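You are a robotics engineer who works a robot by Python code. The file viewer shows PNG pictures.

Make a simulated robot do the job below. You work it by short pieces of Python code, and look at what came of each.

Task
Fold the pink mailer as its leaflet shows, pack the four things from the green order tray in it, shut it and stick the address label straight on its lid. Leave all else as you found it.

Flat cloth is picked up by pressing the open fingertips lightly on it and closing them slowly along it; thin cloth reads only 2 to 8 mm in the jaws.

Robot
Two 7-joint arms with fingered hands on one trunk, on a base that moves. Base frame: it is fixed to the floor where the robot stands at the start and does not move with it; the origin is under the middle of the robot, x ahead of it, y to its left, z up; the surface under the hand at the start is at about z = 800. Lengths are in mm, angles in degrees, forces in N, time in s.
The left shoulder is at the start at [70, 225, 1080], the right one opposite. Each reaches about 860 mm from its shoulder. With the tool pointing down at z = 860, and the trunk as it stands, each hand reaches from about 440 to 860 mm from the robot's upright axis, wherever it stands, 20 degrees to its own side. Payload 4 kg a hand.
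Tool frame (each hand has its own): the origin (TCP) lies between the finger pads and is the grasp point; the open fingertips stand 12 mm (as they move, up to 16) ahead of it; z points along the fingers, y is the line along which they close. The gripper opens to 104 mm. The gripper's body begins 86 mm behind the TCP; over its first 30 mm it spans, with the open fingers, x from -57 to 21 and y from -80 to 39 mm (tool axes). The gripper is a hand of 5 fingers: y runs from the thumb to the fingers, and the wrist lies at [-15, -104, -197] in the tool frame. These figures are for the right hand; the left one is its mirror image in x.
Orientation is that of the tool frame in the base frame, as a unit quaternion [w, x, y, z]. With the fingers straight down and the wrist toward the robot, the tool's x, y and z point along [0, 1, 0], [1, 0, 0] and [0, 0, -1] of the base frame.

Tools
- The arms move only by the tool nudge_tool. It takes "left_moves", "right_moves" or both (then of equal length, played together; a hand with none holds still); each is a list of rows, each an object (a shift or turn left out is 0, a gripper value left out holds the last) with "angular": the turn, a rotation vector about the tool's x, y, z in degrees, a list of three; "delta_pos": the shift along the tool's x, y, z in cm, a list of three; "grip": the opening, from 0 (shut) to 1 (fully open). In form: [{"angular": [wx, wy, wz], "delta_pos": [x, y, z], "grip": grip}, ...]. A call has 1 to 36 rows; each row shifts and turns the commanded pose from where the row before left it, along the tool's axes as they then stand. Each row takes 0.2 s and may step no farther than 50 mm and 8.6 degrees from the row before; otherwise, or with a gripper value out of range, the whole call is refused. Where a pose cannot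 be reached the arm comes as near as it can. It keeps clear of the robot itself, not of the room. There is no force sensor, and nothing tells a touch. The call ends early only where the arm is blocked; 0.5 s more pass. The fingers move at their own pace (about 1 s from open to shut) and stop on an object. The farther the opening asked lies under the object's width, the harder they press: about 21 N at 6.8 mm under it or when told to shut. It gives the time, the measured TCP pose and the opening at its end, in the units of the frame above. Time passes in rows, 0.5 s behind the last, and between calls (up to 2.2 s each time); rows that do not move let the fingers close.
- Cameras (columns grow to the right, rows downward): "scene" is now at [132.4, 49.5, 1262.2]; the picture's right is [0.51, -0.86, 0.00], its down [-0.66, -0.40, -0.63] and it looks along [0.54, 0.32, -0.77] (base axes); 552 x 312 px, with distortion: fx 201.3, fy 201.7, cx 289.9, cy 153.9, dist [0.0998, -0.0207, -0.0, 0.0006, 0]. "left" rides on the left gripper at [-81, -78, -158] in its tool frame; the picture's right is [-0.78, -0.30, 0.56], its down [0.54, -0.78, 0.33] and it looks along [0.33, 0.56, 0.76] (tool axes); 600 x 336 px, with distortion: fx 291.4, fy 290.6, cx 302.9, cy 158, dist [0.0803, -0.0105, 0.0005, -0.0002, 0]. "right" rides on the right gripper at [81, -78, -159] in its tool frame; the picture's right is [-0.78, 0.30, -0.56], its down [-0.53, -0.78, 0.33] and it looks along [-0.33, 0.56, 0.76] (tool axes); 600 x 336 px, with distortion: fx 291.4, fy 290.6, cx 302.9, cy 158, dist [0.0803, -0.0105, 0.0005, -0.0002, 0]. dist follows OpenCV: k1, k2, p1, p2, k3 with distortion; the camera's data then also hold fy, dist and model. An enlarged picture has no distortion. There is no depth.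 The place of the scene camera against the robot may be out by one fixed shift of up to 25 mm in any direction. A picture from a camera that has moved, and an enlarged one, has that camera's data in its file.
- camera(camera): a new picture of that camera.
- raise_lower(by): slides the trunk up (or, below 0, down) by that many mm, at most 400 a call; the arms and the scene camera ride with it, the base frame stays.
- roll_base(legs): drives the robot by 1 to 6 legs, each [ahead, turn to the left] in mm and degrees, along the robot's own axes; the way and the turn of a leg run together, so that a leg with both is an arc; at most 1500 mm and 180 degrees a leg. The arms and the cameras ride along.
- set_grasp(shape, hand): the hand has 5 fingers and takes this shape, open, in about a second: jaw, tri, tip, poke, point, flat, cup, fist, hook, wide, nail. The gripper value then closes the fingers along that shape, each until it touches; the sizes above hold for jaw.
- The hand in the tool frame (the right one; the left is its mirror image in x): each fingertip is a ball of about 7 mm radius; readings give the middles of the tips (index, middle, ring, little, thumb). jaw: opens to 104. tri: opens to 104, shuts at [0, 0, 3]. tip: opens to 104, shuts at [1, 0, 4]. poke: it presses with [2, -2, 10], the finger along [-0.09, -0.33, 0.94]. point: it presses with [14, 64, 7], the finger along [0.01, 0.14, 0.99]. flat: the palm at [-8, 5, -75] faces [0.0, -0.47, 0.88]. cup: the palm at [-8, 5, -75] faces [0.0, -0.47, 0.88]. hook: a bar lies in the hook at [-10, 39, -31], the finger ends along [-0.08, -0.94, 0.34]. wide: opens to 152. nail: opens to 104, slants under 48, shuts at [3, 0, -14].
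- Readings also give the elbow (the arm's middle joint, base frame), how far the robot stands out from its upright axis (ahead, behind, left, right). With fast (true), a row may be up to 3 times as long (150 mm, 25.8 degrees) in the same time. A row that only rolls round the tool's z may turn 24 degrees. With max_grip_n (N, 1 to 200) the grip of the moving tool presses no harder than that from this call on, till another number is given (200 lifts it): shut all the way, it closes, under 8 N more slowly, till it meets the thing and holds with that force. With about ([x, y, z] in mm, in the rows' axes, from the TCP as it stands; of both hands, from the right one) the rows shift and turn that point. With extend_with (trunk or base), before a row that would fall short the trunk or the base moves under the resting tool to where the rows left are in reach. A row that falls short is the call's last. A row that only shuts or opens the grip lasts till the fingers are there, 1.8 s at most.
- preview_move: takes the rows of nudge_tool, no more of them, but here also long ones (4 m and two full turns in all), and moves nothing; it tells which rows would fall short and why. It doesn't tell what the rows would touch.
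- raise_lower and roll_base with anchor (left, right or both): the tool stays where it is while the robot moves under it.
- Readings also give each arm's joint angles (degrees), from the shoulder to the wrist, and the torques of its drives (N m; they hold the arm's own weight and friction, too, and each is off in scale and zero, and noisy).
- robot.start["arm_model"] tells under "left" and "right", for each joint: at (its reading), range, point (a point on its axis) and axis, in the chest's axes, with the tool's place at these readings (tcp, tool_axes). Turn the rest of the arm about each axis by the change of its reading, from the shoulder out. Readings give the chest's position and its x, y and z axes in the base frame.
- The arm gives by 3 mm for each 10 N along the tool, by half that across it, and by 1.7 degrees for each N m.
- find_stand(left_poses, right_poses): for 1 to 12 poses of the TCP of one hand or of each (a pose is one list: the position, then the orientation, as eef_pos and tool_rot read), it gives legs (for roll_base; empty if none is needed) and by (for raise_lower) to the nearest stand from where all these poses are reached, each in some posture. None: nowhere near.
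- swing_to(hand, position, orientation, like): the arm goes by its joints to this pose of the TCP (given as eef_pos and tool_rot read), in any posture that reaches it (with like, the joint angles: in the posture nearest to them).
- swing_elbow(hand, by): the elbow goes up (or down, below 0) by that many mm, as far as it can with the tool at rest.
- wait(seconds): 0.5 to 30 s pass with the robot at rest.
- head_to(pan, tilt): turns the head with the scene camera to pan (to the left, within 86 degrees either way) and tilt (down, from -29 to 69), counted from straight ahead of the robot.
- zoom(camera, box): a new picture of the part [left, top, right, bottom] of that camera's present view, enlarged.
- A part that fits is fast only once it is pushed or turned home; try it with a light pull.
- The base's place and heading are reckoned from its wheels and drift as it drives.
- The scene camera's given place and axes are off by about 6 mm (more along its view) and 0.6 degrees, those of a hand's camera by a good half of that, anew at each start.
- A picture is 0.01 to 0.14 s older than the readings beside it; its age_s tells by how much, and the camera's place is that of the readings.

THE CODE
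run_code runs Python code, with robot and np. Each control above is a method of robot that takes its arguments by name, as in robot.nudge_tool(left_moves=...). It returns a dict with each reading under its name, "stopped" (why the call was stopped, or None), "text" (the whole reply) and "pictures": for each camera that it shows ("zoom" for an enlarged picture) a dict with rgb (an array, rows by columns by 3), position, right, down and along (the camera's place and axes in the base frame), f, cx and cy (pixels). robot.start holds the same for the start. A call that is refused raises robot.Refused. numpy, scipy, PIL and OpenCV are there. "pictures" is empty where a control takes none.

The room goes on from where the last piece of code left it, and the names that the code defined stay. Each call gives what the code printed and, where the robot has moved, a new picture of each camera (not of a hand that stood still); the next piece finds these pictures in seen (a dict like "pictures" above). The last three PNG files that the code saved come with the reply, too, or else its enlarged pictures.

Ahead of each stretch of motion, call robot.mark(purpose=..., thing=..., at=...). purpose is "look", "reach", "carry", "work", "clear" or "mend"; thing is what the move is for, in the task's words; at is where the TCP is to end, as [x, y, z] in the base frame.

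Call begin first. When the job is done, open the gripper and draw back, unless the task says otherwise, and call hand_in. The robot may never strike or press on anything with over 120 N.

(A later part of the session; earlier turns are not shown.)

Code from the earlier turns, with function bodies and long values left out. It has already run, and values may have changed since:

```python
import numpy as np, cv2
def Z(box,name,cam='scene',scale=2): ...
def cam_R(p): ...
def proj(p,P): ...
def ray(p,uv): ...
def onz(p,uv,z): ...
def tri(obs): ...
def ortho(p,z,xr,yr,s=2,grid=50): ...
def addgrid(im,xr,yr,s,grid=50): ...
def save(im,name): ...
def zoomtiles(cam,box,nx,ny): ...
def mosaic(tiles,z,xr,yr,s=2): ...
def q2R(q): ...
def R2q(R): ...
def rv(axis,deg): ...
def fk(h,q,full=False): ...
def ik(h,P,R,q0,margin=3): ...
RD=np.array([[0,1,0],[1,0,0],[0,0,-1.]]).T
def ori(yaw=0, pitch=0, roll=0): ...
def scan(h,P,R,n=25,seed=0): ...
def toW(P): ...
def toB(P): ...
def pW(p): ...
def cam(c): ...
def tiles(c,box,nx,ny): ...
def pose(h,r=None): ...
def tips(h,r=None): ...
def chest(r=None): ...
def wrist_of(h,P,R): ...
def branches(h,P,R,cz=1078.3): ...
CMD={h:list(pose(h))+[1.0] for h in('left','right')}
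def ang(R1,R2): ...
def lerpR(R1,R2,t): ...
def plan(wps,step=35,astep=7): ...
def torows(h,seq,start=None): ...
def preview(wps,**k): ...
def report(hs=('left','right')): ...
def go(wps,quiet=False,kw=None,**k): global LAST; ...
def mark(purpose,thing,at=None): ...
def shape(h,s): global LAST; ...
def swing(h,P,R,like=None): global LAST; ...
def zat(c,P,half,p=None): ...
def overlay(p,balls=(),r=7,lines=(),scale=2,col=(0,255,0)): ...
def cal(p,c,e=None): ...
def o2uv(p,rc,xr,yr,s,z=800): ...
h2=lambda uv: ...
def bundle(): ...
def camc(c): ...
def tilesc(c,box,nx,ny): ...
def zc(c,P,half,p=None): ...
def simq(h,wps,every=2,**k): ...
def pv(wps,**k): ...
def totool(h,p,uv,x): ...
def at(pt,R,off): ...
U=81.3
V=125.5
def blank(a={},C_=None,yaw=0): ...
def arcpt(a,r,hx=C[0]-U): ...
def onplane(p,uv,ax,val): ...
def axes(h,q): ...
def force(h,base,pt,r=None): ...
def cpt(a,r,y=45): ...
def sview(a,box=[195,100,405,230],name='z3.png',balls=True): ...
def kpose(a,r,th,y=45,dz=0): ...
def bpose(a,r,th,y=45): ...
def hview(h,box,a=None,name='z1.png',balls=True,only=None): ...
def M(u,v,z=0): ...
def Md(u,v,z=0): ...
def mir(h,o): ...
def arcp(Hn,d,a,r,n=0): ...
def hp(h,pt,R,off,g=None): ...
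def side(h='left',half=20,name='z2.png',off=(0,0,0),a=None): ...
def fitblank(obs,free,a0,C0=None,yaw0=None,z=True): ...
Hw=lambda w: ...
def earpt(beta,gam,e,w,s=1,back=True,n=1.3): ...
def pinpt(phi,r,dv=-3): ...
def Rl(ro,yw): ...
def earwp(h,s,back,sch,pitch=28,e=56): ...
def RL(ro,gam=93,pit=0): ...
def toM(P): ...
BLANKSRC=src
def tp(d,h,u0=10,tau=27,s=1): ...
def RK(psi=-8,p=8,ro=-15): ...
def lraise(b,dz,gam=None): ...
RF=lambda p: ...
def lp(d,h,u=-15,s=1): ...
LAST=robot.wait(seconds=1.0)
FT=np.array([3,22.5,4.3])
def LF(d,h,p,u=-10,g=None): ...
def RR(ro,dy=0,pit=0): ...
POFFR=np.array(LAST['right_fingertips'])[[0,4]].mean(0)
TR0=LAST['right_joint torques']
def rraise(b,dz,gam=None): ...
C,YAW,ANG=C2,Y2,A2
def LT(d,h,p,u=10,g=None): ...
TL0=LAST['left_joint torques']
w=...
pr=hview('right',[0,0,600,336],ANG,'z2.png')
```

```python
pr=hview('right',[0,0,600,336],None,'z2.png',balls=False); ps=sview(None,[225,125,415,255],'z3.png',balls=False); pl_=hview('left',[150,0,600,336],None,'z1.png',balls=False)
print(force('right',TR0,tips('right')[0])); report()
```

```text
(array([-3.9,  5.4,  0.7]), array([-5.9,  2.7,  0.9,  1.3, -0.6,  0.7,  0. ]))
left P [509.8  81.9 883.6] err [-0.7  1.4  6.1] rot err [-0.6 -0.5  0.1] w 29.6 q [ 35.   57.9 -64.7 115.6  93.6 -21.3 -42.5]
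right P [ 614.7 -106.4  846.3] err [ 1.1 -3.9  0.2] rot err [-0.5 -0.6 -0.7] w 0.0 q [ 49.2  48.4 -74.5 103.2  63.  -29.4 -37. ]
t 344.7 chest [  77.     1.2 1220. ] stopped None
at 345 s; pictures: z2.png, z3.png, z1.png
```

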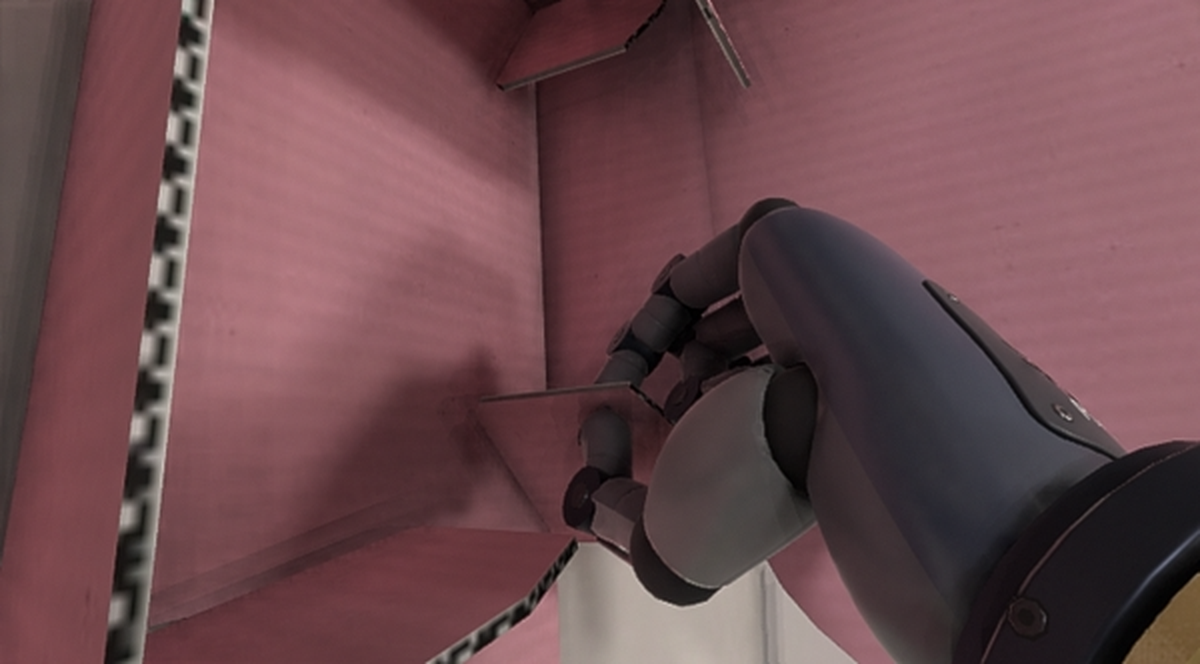

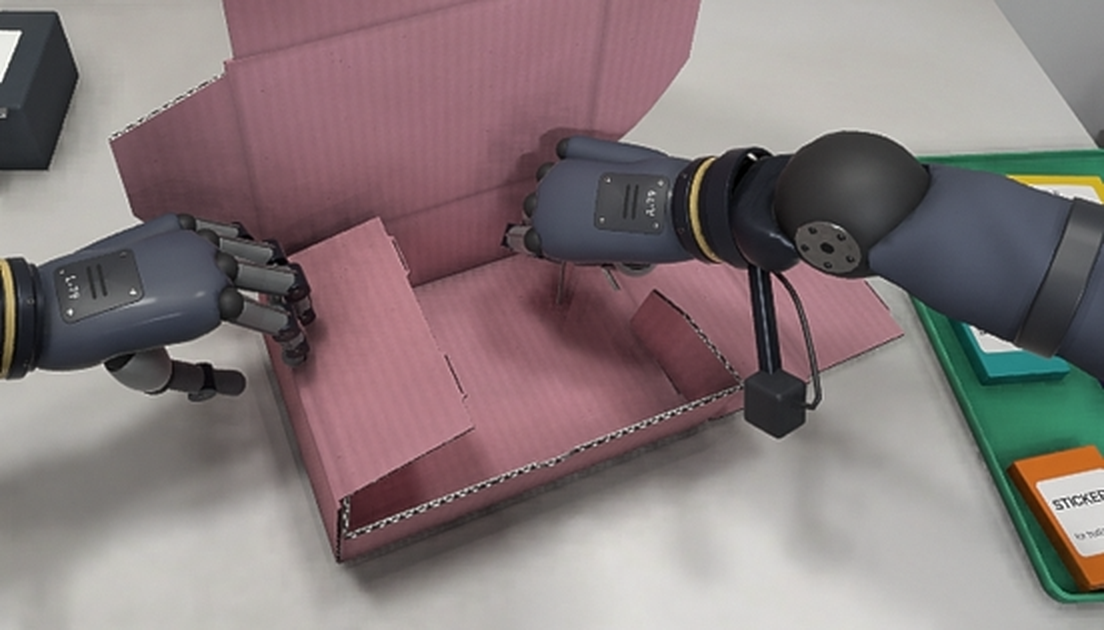

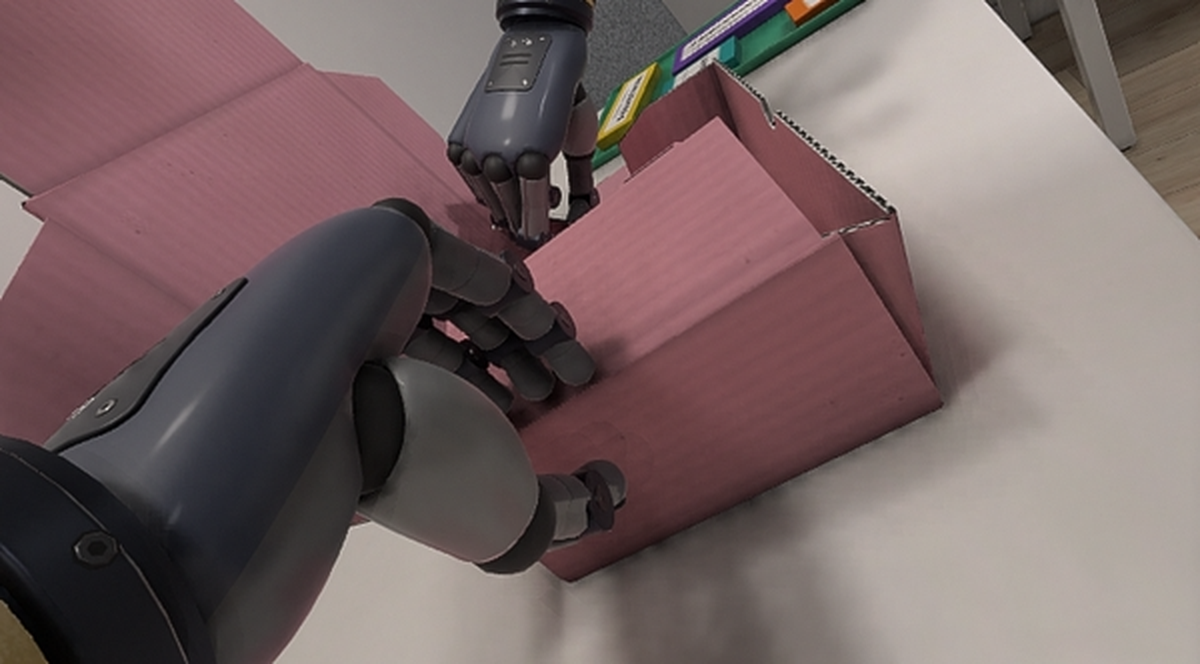

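```python
obs=[(pr,(481,400),'eBR',(U+3,-200,-1.3)),(pr,(631,384),'eBR',(U+60,-200,-1.3)),(pr,(575,543),'eFR',(-U-60,-200,-1.3)),(pr,(500,87),'eBL',(U+3,200,-1.3)),(pr,(628,48),'eBL',(U+60,200,-1.3)),(pr,(748,86),'IL',(76,287,-1.3)),
 (ps,(473,427),'IL',(-76,287,-2.7)),(ps,(378,217),'IL',(76,287,-2.7)),(ps,(347,535),'F',(-U-78.3,123,-1.3)),(ps,(110,140),'wL',(U+78+128,183.5,-1.3)),(ps,(903,335),'IR',(-76,-287,0)),(ps,(339,562),'SL',(-83,125.5,-1.3)),(ps,(617,288),'base',(26.5,-119.3,0)),(ps,(559,303),'eBR',(U+3,-200,-1.3)),
 (pl_,(718,116),'IL',(-76,287,-2.7)),(pl_,(942,405),'SL',(-83,125.5,-2.7)),(pl_,(570,582),'SL',(83,125.5,-2.7)),(pl_,(840,236),'SL',(-83,204.3,-2.7)),(pl_,(894,212),'F',(-U-78.3,123,-2.7)),(pl_,(713,61),'F',(-U-78.3,-123,-1.3)),(pl_,(22,204),'lid',(U+78+159,115,-1.3)),(pl_,(379,78),'wR',(U+78+128,-183.5,-1.3))]
C=C+[3,-9,0]
C2,Y2,A2=fitblank(obs,['B','eBR','eBL','F','SL','IL','lid'],dict(ANG,F=77,eBR=138,eBL=145,PL=42,IL=35))
C,YAW,ANG=C2,Y2,A2
print('pinch',toM(tips('right')[[0,4]].mean(0))); print(np.array([toM(t) for t in tips('left')])-[0,V,0])
def RB(psi,p,ro=0): return rv([0,0,1],YAW+psi)@rv([1,0,0],ro)@rv([0,1,0],-p)@RD
IDX=np.array([-6.3,33,3.5])
def LI(u,d,h,p,psi=-40,g=None): return hp('left',lp(d,h,u),RB(psi,p),IDX,g)
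wt=[dict(left=LF(20,115,40,10)),dict(left=LF(100,125,45,-20)),dict(left=LI(-67,95,108,35,g=0.5)),dict(left=LI(-67,25,126,30)),dict(left=LI(-67,-39,116,24)),dict(left=LI(-67,-53,98,22)),dict(left=LI(-67,-53,98,52))]
simq('left',wt,every=3); pv(wt)
sview(ANG,[225,125,415,255],'z3.png');
```

```text
C [545.2 -50.7] yaw 20.8 {'B': 82.9, 'eBR': 134.8, 'eBL': 148.7, 'F': 78.6, 'SL': 92.6, 'IL': 33.3, 'lid': 4.4} res 2.568581069633938
pinch [ 34.5 -77.8  54.3]
[[  7.3  -6.3  86.8]
 [ 25.2 -10.2  88.8]
 [ 41.7  -8.8  91.2]
 [ 55.9  -5.4 104.1]
 [ 13.7  29.9  68.1]]
0 [501.8  93.5 891.9] [ 22.8  58.5 -52.1 115.5 110.7 -23.1 -62.9] e0 elb [ 230.3  499.1 1053.6]
3 [455.6 148.6 911.8] [-10.   60.6 -20.  117.9 137.1 -34.3 -94. ] e0 elb [ 136.2  510.  1051.3]
6 [422.4 164.  909.5] [ -34.    60.1   -5.1  127.8  140.   -20.9 -100.3] e0 elb [  70.7  511.3 1071.5]
9 [400.7 155.6 901.9] [ -44.6   56.3   -9.3  139.3  135.7    6.8 -104.2] e0 elb [  30.7  498.8 1073.9]
12 [379.  147.1 894.3] [ -52.5   28.4  -12.5  143.   146.7   15.6 -138.2] e9 elb [ -73.   379.4 1026.6]
15 [402.6  82.1 914.9] [ -41.2   10.1  -24.4  143.   162.2   31.2 -171. ] e23 elb [-54.3 275.8 962.5]
18 [428.8   9.7 891.3] [ -24.9    0.9  -37.6  138.1  155.2   58.1 -170.7] e0 elb [ 22.5 219.1 913.9]
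21 [433.8   8.  882.4] [ -35.6    2.9  -32.4  130.8  145.2   22.2 -161.1] e0 elb [-31.7 232.3 941.9]
23 [437.1   6.8 876.6] [ -41.2   -4.2  -24.2  122.5  142.9   -4.1 -161.7] e0 elb [-55.8 193.9 960.9]
24 rows; left hand would fall short: row 13, 14, 15, 16 (row 13: joint 4 at its end (1 is at the shoulder); short by 5.0 mm and 3.0 degrees; another posture of the arm reaches the last pose; with extend_with the robot looks for a place from which the rows are in reach)
at 345 s; pictures: scene, z3.png
```

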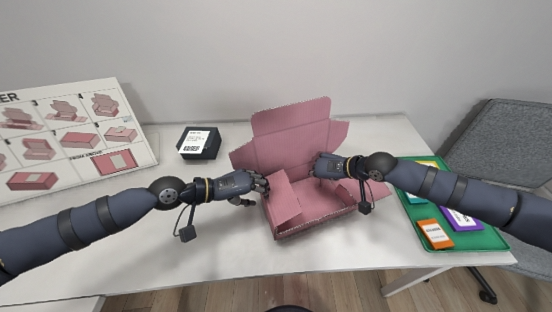

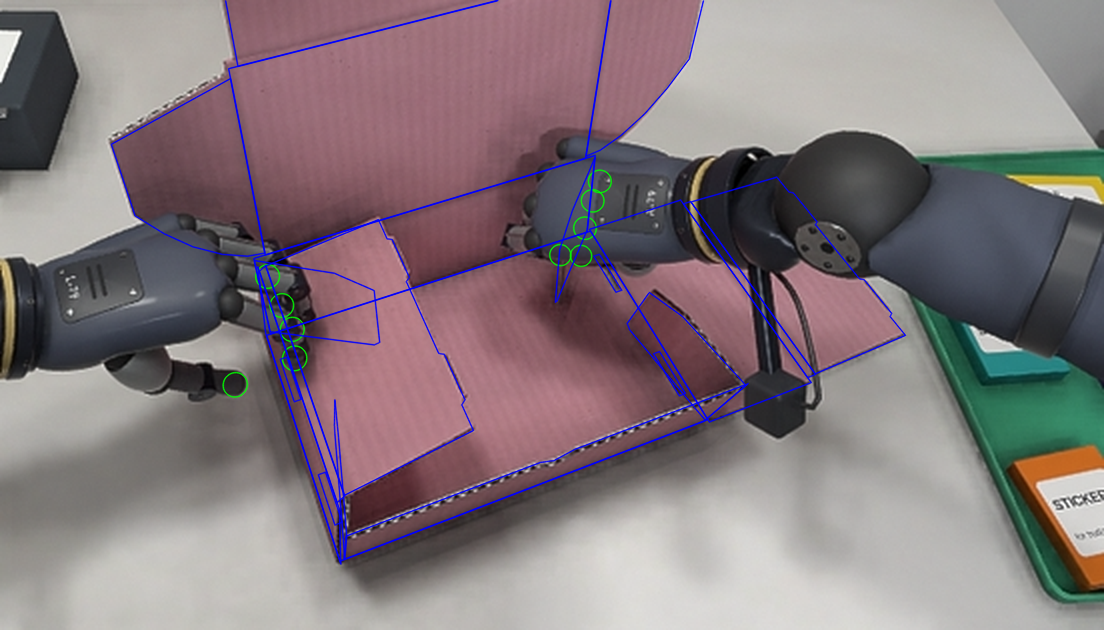

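```python
pcW=CMD['right'][0]+CMD['right'][1]@POFFR
L0=[CMD['left'][0].copy(),CMD['left'][1].copy()]; R0=CMD['right'][1].copy()
w=[]
for i,a in enumerate(np.linspace(0,-19,8)):
    Rz=rv([0,0,1],a); s=min(1,(i+1)/2)
    w.append(dict(left=(pcW+Rz@(L0[0]+Md(0,6,-1.5)*s-pcW),Rz@L0[1],None),right=(at(pcW,Rz@R0,POFFR),Rz@R0,None),n=2))
simq('right',w,every=5); simq('left',w,every=5)
mark('mend','pink mailer: turn it square again',w[-1]['left'][0])
go(w)
C=pcW+rv([0,0,1],-19)@(C-pcW); C[2]=802.4; YAW-=19
print(force('left',TL0,tips('left')[1]))
pr=hview('right',[0,0,600,336],ANG,'z2.png'); ps=sview(ANG,[200,100,430,255],'z3.png'); pl_=hview('left',[150,0,600,336],ANG,'z1.png')
```

```text
0 [ 613.6 -102.5  846.1] [ 49.9  48.  -74.9 102.6  65.5 -29.4 -38.9] e0 elb [ 330.2 -456.4 1072.6]
5 [ 614.  -103.4  846.1] [ 46.1  47.3 -70.9 104.8  53.2 -32.  -26.6] e0 elb [ 322.5 -453.8 1059.7]
10 [ 614.3 -104.7  846.1] [ 41.1  45.7 -65.8 107.2  40.6 -36.8 -14.5] e0 elb [ 313.2 -447.4 1041.8]
15 [ 614.5 -106.   846.1] [ 36.9  43.5 -61.7 109.1  30.3 -42.4  -4.9] e0 elb [ 305.5 -438.5 1024.6]
0 [510.   81.9 877.1] [ 35.1  57.2 -65.1 114.8  93.3 -21.8 -42.5] e0 elb [ 265.3  493.7 1066.6]
5 [527.1  94.3 876. ] [ 34.1  54.7 -59.3 107.9 108.2 -31.7 -59.7] e0 elb [ 270.1  485.5 1056.7]
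10 [551.4 101.9 876. ] [ 36.8  50.  -56.2  98.1 115.8 -44.  -70.2] e0 elb [ 290.5  468.2 1047. ]
15 [576.5 106.6 876. ] [ 41.3  44.5 -55.5  87.1 119.6 -55.7 -77.7] e0 elb [ 318.2  445.7 1042.3]
left P [576.3 107.8 883.8] err [-0.1  1.2  7.8] rot err [-1.  -0.5  0.1] w 28.3 q [ 41.1  45.5 -55.3  88.1 121.  -55.2 -78.3]
right P [ 613.9 -108.9  844.7] err [-0.7 -2.9 -1.4] rot err [ 0.1 -0.2 -0.4] w 0.0 q [ 36.   43.7 -61.2 109.6  29.  -42.5  -4.1]
t 348.7 chest [  77.3    0.1 1219.8] stopped None
(array([ 6.8, -2.7, -7.8]), array([ 3.7, -2.3, -0.4, -1.3, -0.3, -0.5,  0. ]))
at 349 s; pictures: scene, right, left, z2.png, z3.png, z1.png
```

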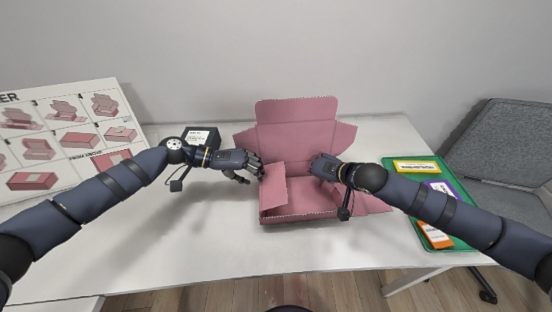

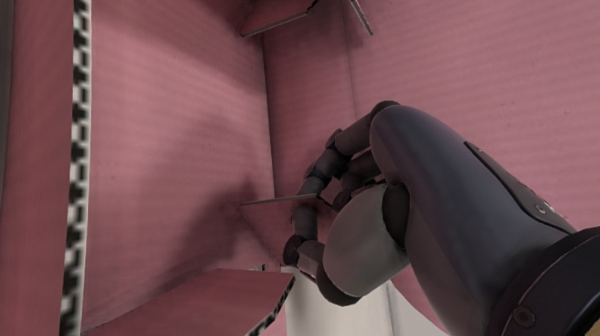

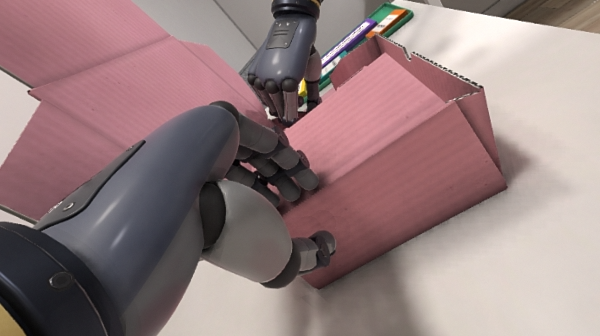

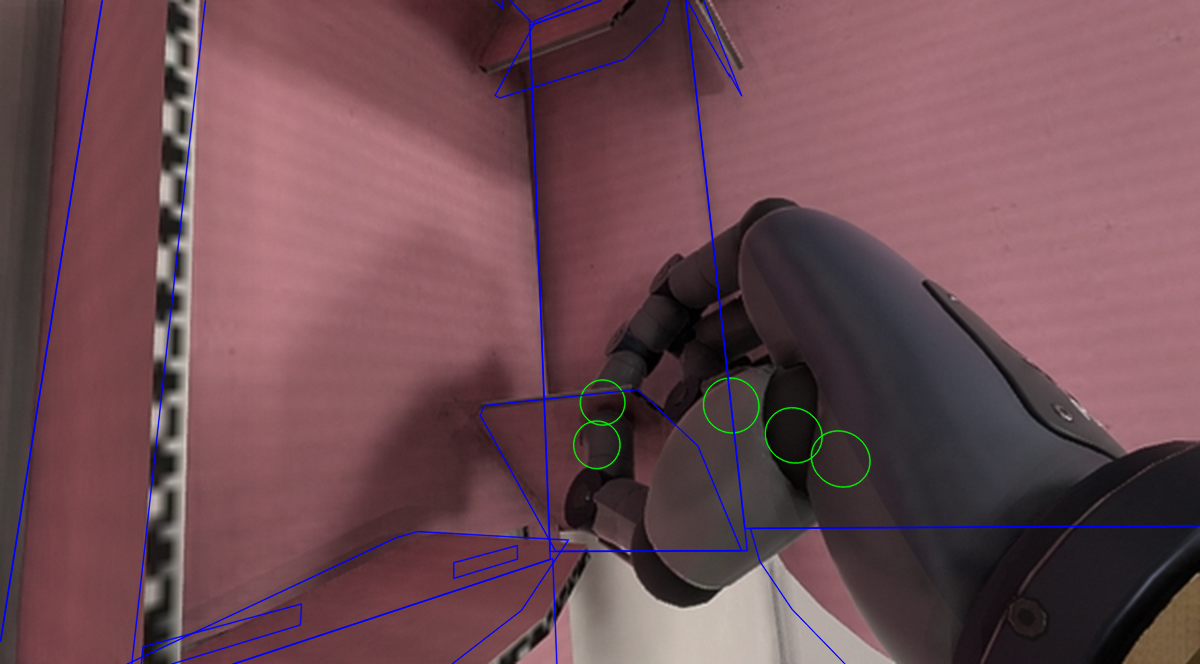

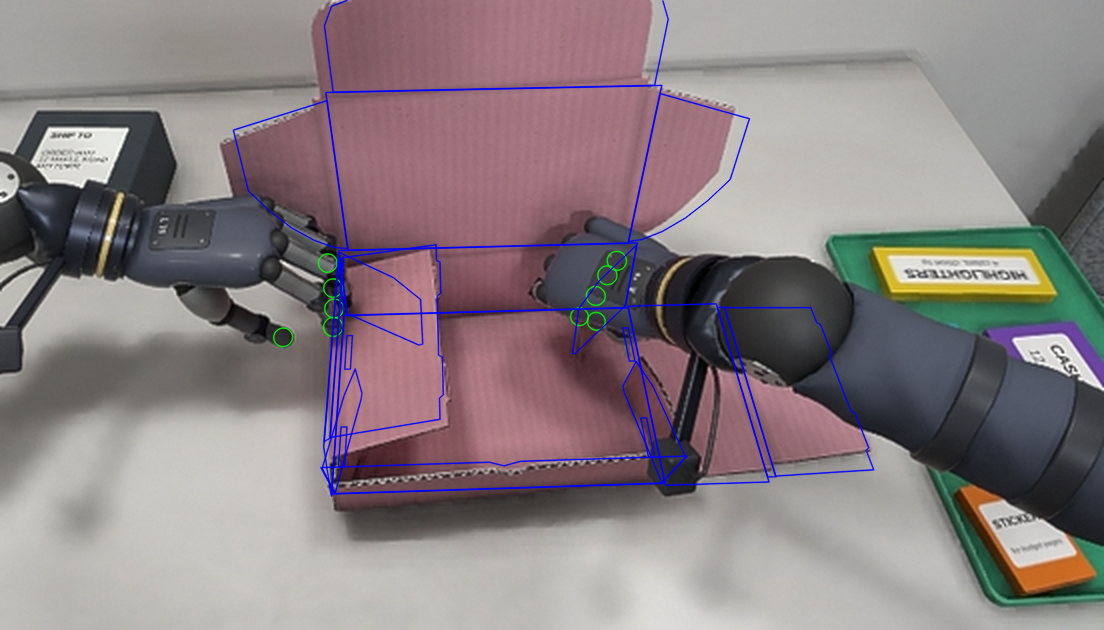

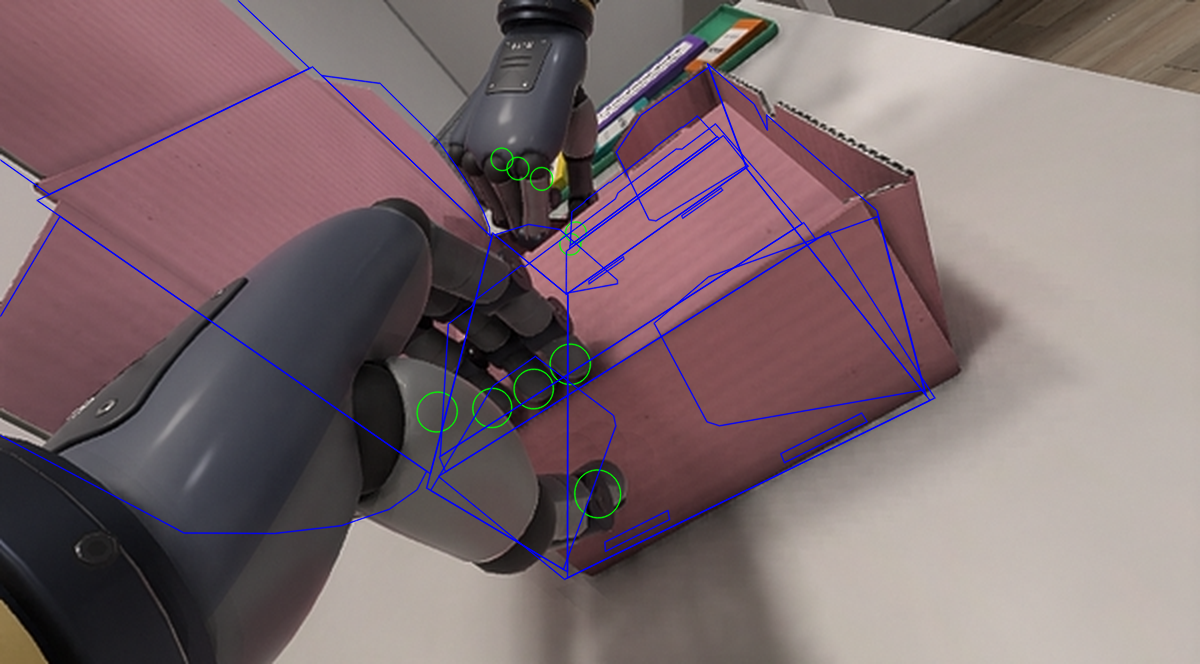

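```python
YAW=5.5; C=C+[-5,-1,0]
w=[dict(left=LF(0,98,30,24),n=2),dict(left=LF(40,108,38,15),step=20),dict(left=hp('left',lp(85,112,-5),RB(-75,38),FT,0.36),step=25),dict(left=LI(-67,102,110,35,g=0.5))]
simq('left',w,every=2); pv(w)
mark('clear','pink mailer: left side flap',w[-1]['left'][0])
go(w)
print(LAST['left_fingertips'])
pr=hview('right',[0,0,600,336],None,'z2.png',balls=False); ps=sview(None,[190,85,420,245],'z3.png',balls=False); pl_=hview('left',[100,0,600,336],None,'z1.png',balls=False)
```

```text
0 [572.5 109.7 884.4] [ 40.2  46.7 -54.8  89.6 121.4 -53.7 -77.5] e0 elb [ 309.7  453.7 1045.4]
2 [564.3 125.3 895.2] [ 35.9  49.7 -50.8  91.4 126.8 -53.5 -81.5] e0 elb [ 289.5  466.4 1044.9]
4 [555.9 150.4 899.9] [ 30.7  51.7 -45.6  89.7 134.4 -57.5 -89.3] e0 elb [ 269.4  474.9 1041.6]
6 [536.4 177.7 902.6] [ 20.2  60.5 -40.6  99.7 138.9 -45.3 -90.5] e0 elb [ 221.5  505.5 1062. ]
8 [514.4 193.8 902.7] [  6.6  68.  -34.2 110.1 145.  -30.1 -94.3] e0 elb [ 179.1  526.6 1088.7]
10 [489.8 198.6 900.1] [-12.7  71.2 -22.3 120.8 150.2 -13.1 -99.7] e0 elb [ 140.3  534.7 1105. ]
12 [465.2 203.5 897.6] [ -32.1   68.    -9.2  129.9  149.     1.7 -102.1] e0 elb [  96.6  529.5 1102.1]
13 [452.9 205.9 896.3] [ -38.6   65.    -6.1  133.8  147.3    8.7 -103.2] e0 elb [  74.5  523.  1096.9]
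14 rows; every row is in reach
left P [453.2 205.3 896. ] err [ 0.3 -0.6 -0.3] rot err [-0.  -0.6  0.4] w 51.2 q [-38.3  66.3  -8.  133.8 134.9  10.3 -91. ]
t 352.0 chest [  78.8   -0.5 1221. ] stopped None
[[-5.6, 32.3, 3.3], [11.6, 32.7, 3.8], [28.1, 32.7, 1.4], [43.1, 34.7, -11.8], [0.3, -32.9, 2.4]]
at 352 s; pictures: scene, left, z2.png, z3.png, z1.png
```

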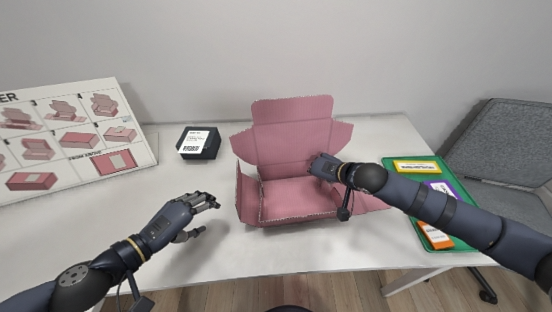

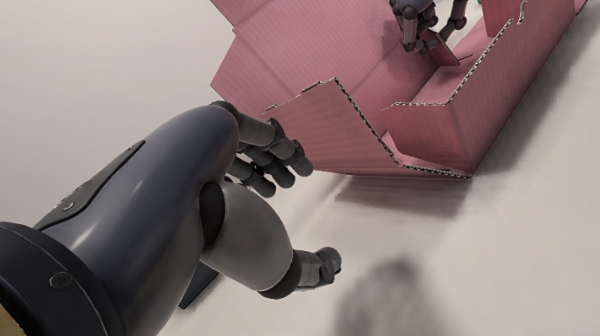

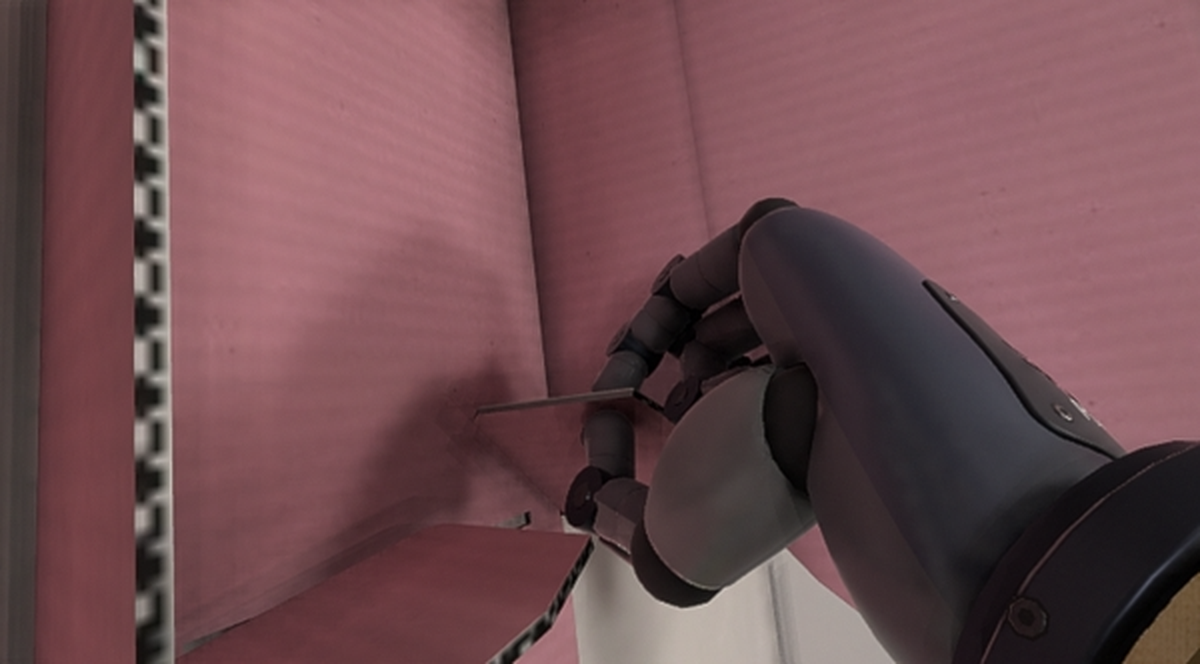

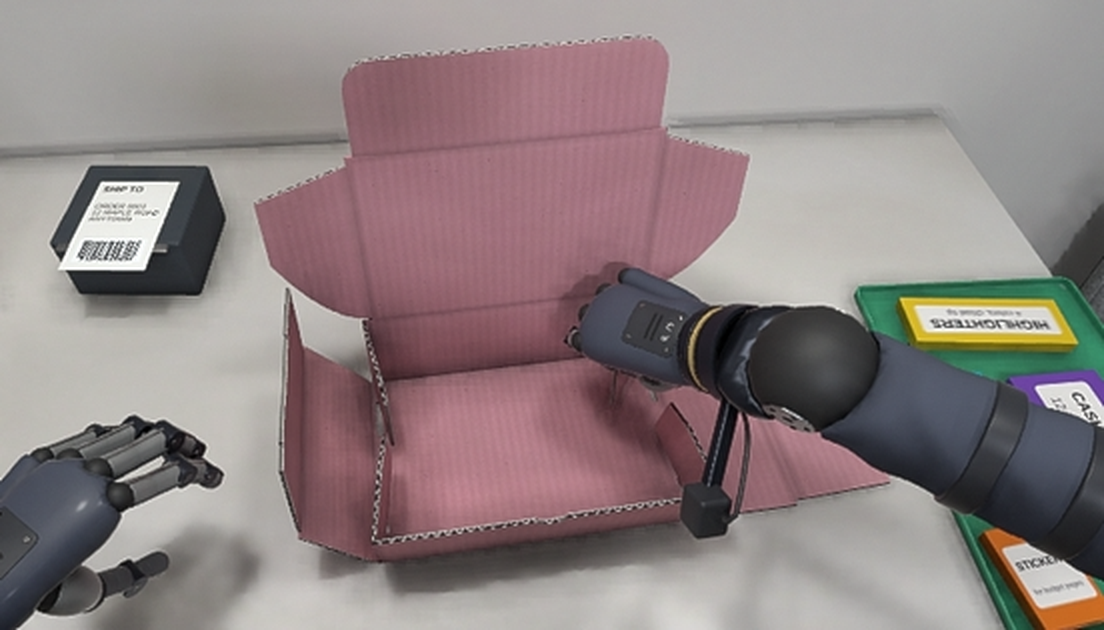

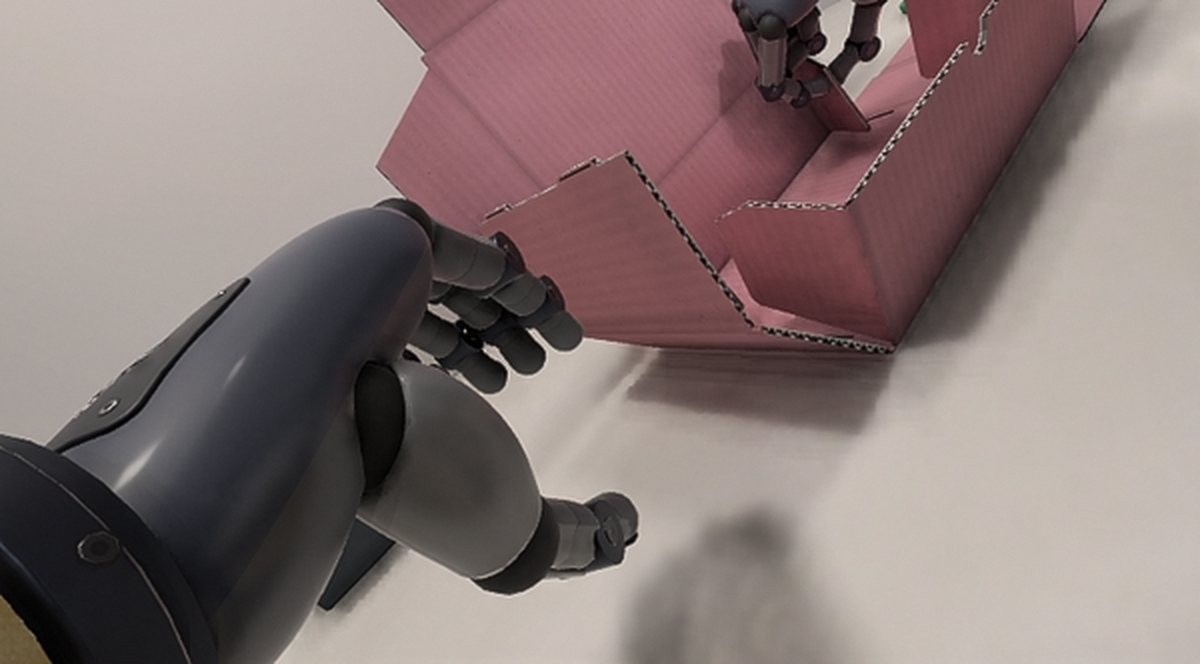

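```python
import inspect
ps=sview(None,[190,85,420,245],'z3.png',False)
pr=hview('right',[0,0,600,336],None,'z1.png',False)
pl_=hview('left',[100,0,600,336],None,'z2.png',False)
print(ps['rgb'].shape,pr['rgb'].shape,pl_['rgb'].shape, C,YAW)
report()
```

```text
(315, 552, 3) (332, 600, 3) (332, 600, 3) [561.7 -35.8 802.4] 5.5
left P [453.2 205.3 896. ] err [ 0.3 -0.6 -0.3] rot err [-0.  -0.6  0.4] w 51.2 q [-38.3  66.3  -8.  133.8 134.9  10.3 -91. ]
right P [ 614.1 -105.4  847.5] err [-0.5  0.6  1.4] rot err [ 0.1 -0.2 -0.3] w 0.0 q [ 36.1  43.7 -61.3 109.9  29.1 -42.5  -4.1]
t 352.0 chest [  78.8   -0.5 1221. ] stopped None
at 352 s; pictures: z3.png, z1.png, z2.png
```

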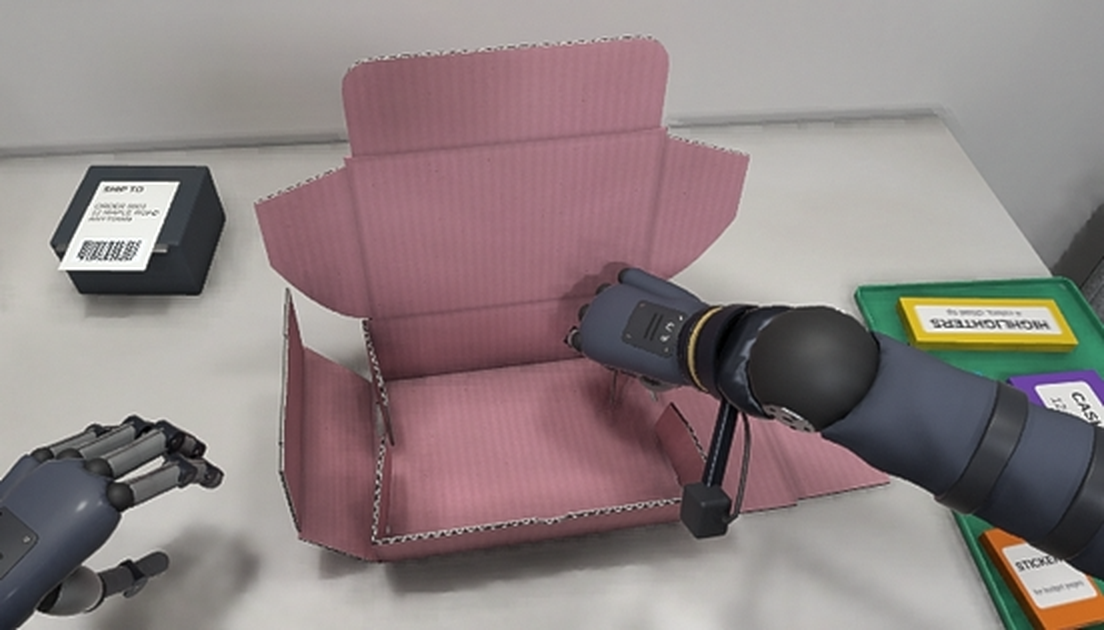

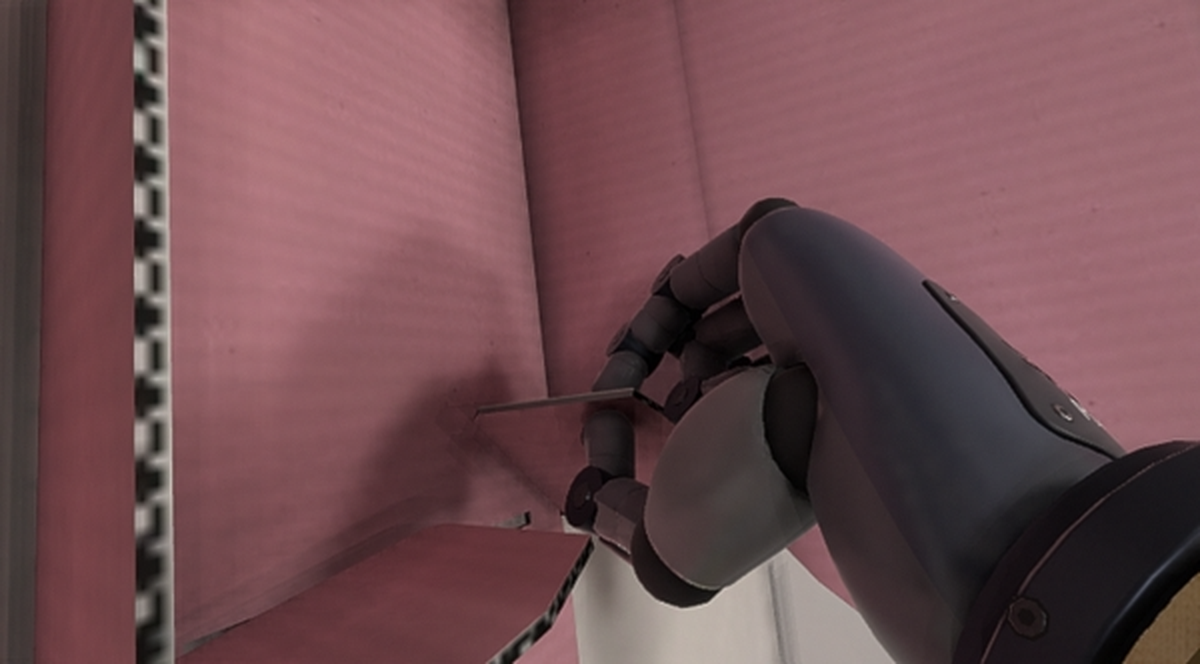

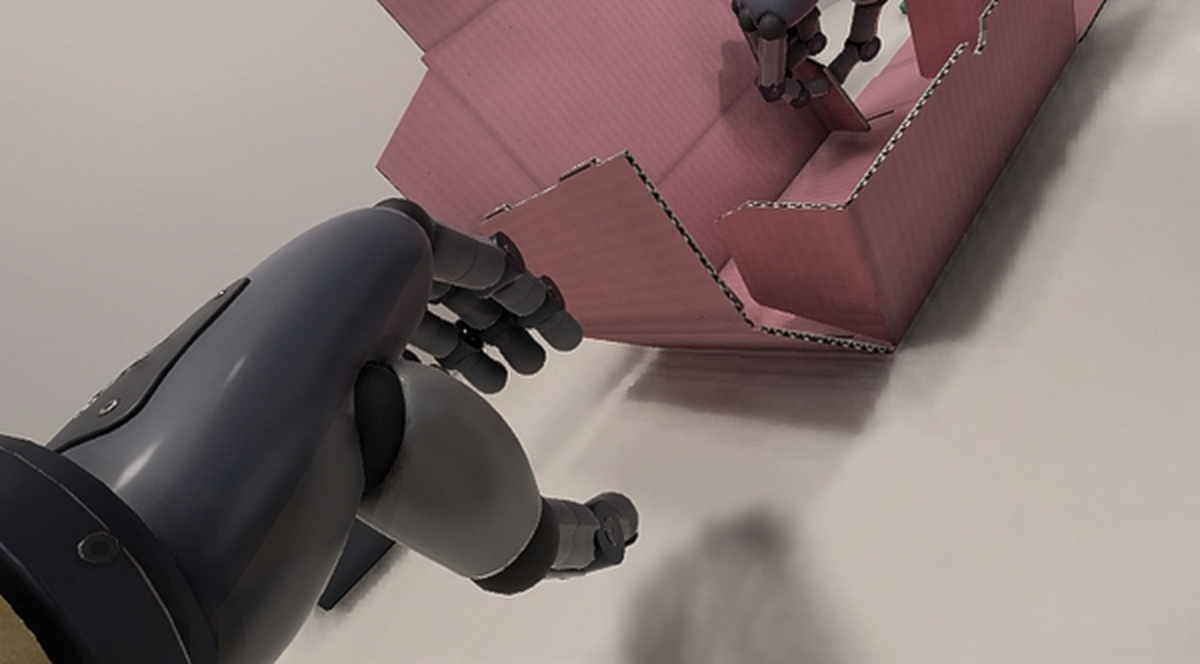

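```python
b=blank({},np.zeros(3),0)
for k,v in b.items(): print(k,np.round(np.array(v)[:,:2],1).tolist())
print(blank.T.keys())
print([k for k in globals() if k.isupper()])
try: print(ANG)
except Exception as e: print(e)
```

```text
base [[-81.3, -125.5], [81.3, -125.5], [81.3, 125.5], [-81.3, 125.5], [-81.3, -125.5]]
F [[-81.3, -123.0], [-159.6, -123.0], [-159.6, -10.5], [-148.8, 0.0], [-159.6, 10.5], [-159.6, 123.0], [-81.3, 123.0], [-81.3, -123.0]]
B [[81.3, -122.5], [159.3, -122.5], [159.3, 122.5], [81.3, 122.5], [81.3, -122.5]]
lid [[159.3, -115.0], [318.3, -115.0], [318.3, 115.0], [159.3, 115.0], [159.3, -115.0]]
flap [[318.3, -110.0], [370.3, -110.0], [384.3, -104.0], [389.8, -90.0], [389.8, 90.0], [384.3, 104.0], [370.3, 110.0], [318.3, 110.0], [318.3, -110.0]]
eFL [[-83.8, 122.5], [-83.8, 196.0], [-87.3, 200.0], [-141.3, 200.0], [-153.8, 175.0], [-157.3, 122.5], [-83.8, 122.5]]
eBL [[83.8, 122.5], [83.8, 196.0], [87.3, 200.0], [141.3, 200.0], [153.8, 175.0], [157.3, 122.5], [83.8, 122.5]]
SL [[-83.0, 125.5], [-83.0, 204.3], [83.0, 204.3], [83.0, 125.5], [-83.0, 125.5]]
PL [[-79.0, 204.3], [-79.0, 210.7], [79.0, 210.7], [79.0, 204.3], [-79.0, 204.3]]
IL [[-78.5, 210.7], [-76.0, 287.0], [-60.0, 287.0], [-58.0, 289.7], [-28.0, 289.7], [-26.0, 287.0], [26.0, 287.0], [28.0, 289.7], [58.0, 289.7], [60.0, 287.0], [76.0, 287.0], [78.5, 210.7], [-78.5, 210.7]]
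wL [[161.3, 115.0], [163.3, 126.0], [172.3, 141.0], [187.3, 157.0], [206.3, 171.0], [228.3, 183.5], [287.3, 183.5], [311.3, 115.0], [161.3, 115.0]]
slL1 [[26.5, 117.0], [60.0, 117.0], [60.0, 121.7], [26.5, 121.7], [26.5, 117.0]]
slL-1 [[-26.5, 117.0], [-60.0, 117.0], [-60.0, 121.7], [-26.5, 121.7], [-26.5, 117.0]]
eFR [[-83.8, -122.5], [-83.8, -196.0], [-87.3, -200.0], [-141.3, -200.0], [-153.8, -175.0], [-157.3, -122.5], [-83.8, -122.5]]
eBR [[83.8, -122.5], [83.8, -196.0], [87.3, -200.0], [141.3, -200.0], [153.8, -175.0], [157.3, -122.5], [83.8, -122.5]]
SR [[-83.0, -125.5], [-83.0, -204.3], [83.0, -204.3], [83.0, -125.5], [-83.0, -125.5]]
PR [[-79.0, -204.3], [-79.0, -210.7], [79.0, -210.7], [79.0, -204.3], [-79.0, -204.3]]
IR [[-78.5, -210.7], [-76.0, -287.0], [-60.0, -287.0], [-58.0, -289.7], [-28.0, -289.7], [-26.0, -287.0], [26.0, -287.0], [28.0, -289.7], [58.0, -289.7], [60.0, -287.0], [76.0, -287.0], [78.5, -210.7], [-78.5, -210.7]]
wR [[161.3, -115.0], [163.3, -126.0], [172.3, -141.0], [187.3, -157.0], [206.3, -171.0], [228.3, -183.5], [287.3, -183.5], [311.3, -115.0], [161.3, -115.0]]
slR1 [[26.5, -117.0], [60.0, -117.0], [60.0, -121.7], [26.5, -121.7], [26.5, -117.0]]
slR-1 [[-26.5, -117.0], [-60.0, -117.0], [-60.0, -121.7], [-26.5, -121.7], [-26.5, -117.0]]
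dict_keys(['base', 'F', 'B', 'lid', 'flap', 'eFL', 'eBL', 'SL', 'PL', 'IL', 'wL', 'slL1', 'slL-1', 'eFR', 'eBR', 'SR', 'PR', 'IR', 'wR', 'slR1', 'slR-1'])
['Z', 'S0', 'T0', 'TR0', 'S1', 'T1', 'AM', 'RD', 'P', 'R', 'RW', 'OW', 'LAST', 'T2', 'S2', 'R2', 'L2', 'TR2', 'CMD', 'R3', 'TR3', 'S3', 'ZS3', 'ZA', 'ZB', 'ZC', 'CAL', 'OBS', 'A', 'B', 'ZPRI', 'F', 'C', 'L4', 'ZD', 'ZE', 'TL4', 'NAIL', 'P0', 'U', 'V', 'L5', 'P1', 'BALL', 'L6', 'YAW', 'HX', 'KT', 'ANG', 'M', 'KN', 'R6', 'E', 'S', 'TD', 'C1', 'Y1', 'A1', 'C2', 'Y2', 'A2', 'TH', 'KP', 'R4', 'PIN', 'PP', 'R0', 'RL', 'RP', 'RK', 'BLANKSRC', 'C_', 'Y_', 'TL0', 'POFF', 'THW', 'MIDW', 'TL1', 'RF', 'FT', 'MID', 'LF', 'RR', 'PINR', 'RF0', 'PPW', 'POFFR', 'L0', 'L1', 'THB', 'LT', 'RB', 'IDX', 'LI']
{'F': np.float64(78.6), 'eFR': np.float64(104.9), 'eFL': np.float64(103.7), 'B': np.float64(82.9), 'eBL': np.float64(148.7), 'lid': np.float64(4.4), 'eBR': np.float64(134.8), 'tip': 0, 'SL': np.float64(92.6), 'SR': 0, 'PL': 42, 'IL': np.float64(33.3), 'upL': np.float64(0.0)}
at 352 s; pictures: none, as the robot has not moved
```

```python
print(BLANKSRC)
obs=[(ps,(256,205),'wL',(287.3,183.5,0)),(ps,(749,156),'wR',(287.3,-183.5,0)),
(ps,(373,541),'F',(-159.6,123,-1.3)),(ps,(365,319),'B',(159.3,122.5,-1.3)),
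(ps,(288,288),'IL',(76,287,-1.3)),(ps,(889,484),'IR',(-76,-287,0)),(ps,(301,540),'SL',(-83,204.3,-1.3)),
(pl_,(626,153),'IL',(-76,287,-1.3)),(pl_,(892,350),'SL',(-83,125.5,-1.3)),(pl_,(760,328),'SL',(-83,204.3,-1.3)),
(pl_,(846,208),'F',(-159.6,123,-1.3)),(pl_,(718,220),'eFL',(-141.3,200,-1.3)),(pl_,(377,167),'wL',(287.3,183.5,-2.7)),
(pr,(477,412),'eBR',(84.3,-200,-1.3)),(pr,(634,391),'eBR',(141.3,-200,-1.3)),(pr,(591,535),'eFR',(-141.3,-200,-1.3)),
(ps,(391,443),'eBL',(141.3,200,-1.3)),(ps,(673,404),'eFR',(-141.3,-200,-1.3))]
a0=dict(F=77,eFR=104,eFL=103,B=85,eBL=104,lid=2,eBR=130,SL=45,SR=0,PL=20,IL=15)
C1,Y1,A1=fitblank(obs,['F','eFR','eFL','B','eBL','lid','eBR','SL','PL','IL','SR'],a0)
blank(A1,C1,Y1)
for p,uv,n,q in obs:
    X=(blank.T[n]@np.array([*q,1.]))[:3]; print(n,q,np.round((proj(p,X)*2+.5)-np.array(uv),1))
```

```text
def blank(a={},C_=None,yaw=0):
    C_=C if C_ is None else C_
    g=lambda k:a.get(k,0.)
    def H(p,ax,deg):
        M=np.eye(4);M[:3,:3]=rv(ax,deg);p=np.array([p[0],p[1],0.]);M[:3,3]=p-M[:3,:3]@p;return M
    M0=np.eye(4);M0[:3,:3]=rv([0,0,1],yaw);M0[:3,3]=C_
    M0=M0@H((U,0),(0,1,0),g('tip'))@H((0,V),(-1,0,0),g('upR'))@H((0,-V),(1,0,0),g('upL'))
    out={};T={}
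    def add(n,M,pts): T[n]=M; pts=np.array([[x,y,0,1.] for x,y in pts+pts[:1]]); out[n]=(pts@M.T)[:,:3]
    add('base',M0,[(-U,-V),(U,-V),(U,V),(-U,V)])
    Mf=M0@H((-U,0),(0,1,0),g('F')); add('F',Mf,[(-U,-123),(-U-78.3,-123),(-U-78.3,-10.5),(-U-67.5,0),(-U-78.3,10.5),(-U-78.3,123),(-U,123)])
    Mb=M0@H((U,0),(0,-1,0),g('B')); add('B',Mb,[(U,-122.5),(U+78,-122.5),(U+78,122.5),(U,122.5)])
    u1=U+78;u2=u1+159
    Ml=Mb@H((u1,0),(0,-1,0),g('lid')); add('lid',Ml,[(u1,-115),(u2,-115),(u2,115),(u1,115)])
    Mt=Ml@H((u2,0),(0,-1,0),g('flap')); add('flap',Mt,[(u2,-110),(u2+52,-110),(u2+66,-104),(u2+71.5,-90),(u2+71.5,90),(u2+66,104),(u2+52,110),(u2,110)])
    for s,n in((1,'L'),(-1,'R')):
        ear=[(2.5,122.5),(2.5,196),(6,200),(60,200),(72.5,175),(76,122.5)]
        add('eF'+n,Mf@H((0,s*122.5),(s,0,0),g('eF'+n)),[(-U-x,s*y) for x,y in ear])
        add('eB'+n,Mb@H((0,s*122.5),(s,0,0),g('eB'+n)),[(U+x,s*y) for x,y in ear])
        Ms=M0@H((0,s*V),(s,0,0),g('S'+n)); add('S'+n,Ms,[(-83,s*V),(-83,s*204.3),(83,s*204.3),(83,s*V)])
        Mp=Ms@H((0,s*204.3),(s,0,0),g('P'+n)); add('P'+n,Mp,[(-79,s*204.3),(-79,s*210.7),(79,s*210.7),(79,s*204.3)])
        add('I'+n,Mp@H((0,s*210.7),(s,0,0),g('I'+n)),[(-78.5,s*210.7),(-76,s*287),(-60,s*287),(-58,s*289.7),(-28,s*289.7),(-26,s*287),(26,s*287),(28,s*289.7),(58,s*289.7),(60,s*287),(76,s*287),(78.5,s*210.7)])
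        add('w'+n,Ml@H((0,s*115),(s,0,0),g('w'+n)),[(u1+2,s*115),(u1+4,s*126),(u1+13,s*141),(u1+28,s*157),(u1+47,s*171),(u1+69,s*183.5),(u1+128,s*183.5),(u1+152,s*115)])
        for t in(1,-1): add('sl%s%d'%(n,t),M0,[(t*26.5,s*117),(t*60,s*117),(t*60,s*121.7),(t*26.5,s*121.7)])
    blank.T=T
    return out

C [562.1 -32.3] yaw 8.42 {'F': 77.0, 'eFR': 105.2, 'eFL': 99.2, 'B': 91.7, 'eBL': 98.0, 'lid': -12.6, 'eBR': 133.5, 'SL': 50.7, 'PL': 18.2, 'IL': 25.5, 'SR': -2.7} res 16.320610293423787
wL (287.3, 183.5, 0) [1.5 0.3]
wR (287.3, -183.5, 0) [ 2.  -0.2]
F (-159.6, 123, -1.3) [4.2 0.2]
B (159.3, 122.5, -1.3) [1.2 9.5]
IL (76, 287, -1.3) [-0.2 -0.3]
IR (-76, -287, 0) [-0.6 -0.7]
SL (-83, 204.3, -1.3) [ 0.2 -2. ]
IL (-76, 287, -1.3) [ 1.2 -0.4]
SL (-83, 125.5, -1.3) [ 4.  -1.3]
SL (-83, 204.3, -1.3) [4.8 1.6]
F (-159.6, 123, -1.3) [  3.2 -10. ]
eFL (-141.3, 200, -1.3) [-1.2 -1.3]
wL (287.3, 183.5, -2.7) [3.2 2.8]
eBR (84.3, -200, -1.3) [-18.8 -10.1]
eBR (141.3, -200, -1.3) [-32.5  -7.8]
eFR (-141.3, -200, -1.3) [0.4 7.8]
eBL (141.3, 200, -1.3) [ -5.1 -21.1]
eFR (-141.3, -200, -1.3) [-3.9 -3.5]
at 352 s; pictures: none, as the robot has not moved
```

```python
obs2=[o for o in obs if not (o[2]=='eBR')]+[(ps,(384,378),'base',(81.3,122.5,0)),(ps,(667,127),'lid',(318.3,-115,0)),(ps,(352,157),'lid',(318.3,115,0)),(pr,(549,397),'base',(80,-80,0))][1:3]
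C1,Y1,A1=fitblank(obs2,['F','eFR','eFL','B','eBL','lid','SL','PL','IL','SR','tip','upL'],dict(a0,tip=0,upL=0))
blank(A1,C1,Y1)
for p,uv,n,q in obs2:
    X=(blank.T[n]@np.array([*q,1.]))[:3]; print(n,q,np.round((proj(p,X)*2+.5)-np.array(uv),1))
L=blank(A1,C1,Y1).values()
save(overlay(ps,lines=L),'z3.png');save(overlay(pr,tips('right'),lines=L),'z1.png');save(overlay(pl_,lines=L),'z2.png')
```

```text
C [562.  -30.2] yaw 8.17 {'F': 77.6, 'eFR': 103.6, 'eFL': 100.1, 'B': 96.4, 'eBL': 99.6, 'lid': -22.1, 'SL': 51.8, 'PL': -6.0, 'IL': 49.6, 'SR': 0.0, 'tip': -1.0, 'upL': 0.6} res 12.03487871672856
wL (287.3, 183.5, 0) [ 2.1 -1.9]
wR (287.3, -183.5, 0) [1.6 2.9]
F (-159.6, 123, -1.3) [1.7 0.5]
B (159.3, 122.5, -1.3) [ 0.  14.9]
IL (76, 287, -1.3) [-0.7 -0.9]
IR (-76, -287, 0) [-1.2 -1. ]
SL (-83, 204.3, -1.3) [-1.1 -2.4]
IL (-76, 287, -1.3) [ 3.1 -0.3]
SL (-83, 125.5, -1.3) [0.2 3. ]
SL (-83, 204.3, -1.3) [2.5 0.4]
F (-159.6, 123, -1.3) [ 1.2 -6.2]
eFL (-141.3, 200, -1.3) [-1.3 -1.1]
wL (287.3, 183.5, -2.7) [2.6 2.2]
eFR (-141.3, -200, -1.3) [-8.5 11.6]
eBL (141.3, 200, -1.3) [ -3.3 -12.5]
eFR (-141.3, -200, -1.3) [-3.3 -1.8]
lid (318.3, -115, 0) [0.2 1.3]
lid (318.3, 115, 0) [-2.5 -1.8]
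at 352 s; pictures: z3.png, z1.png, z2.png
```

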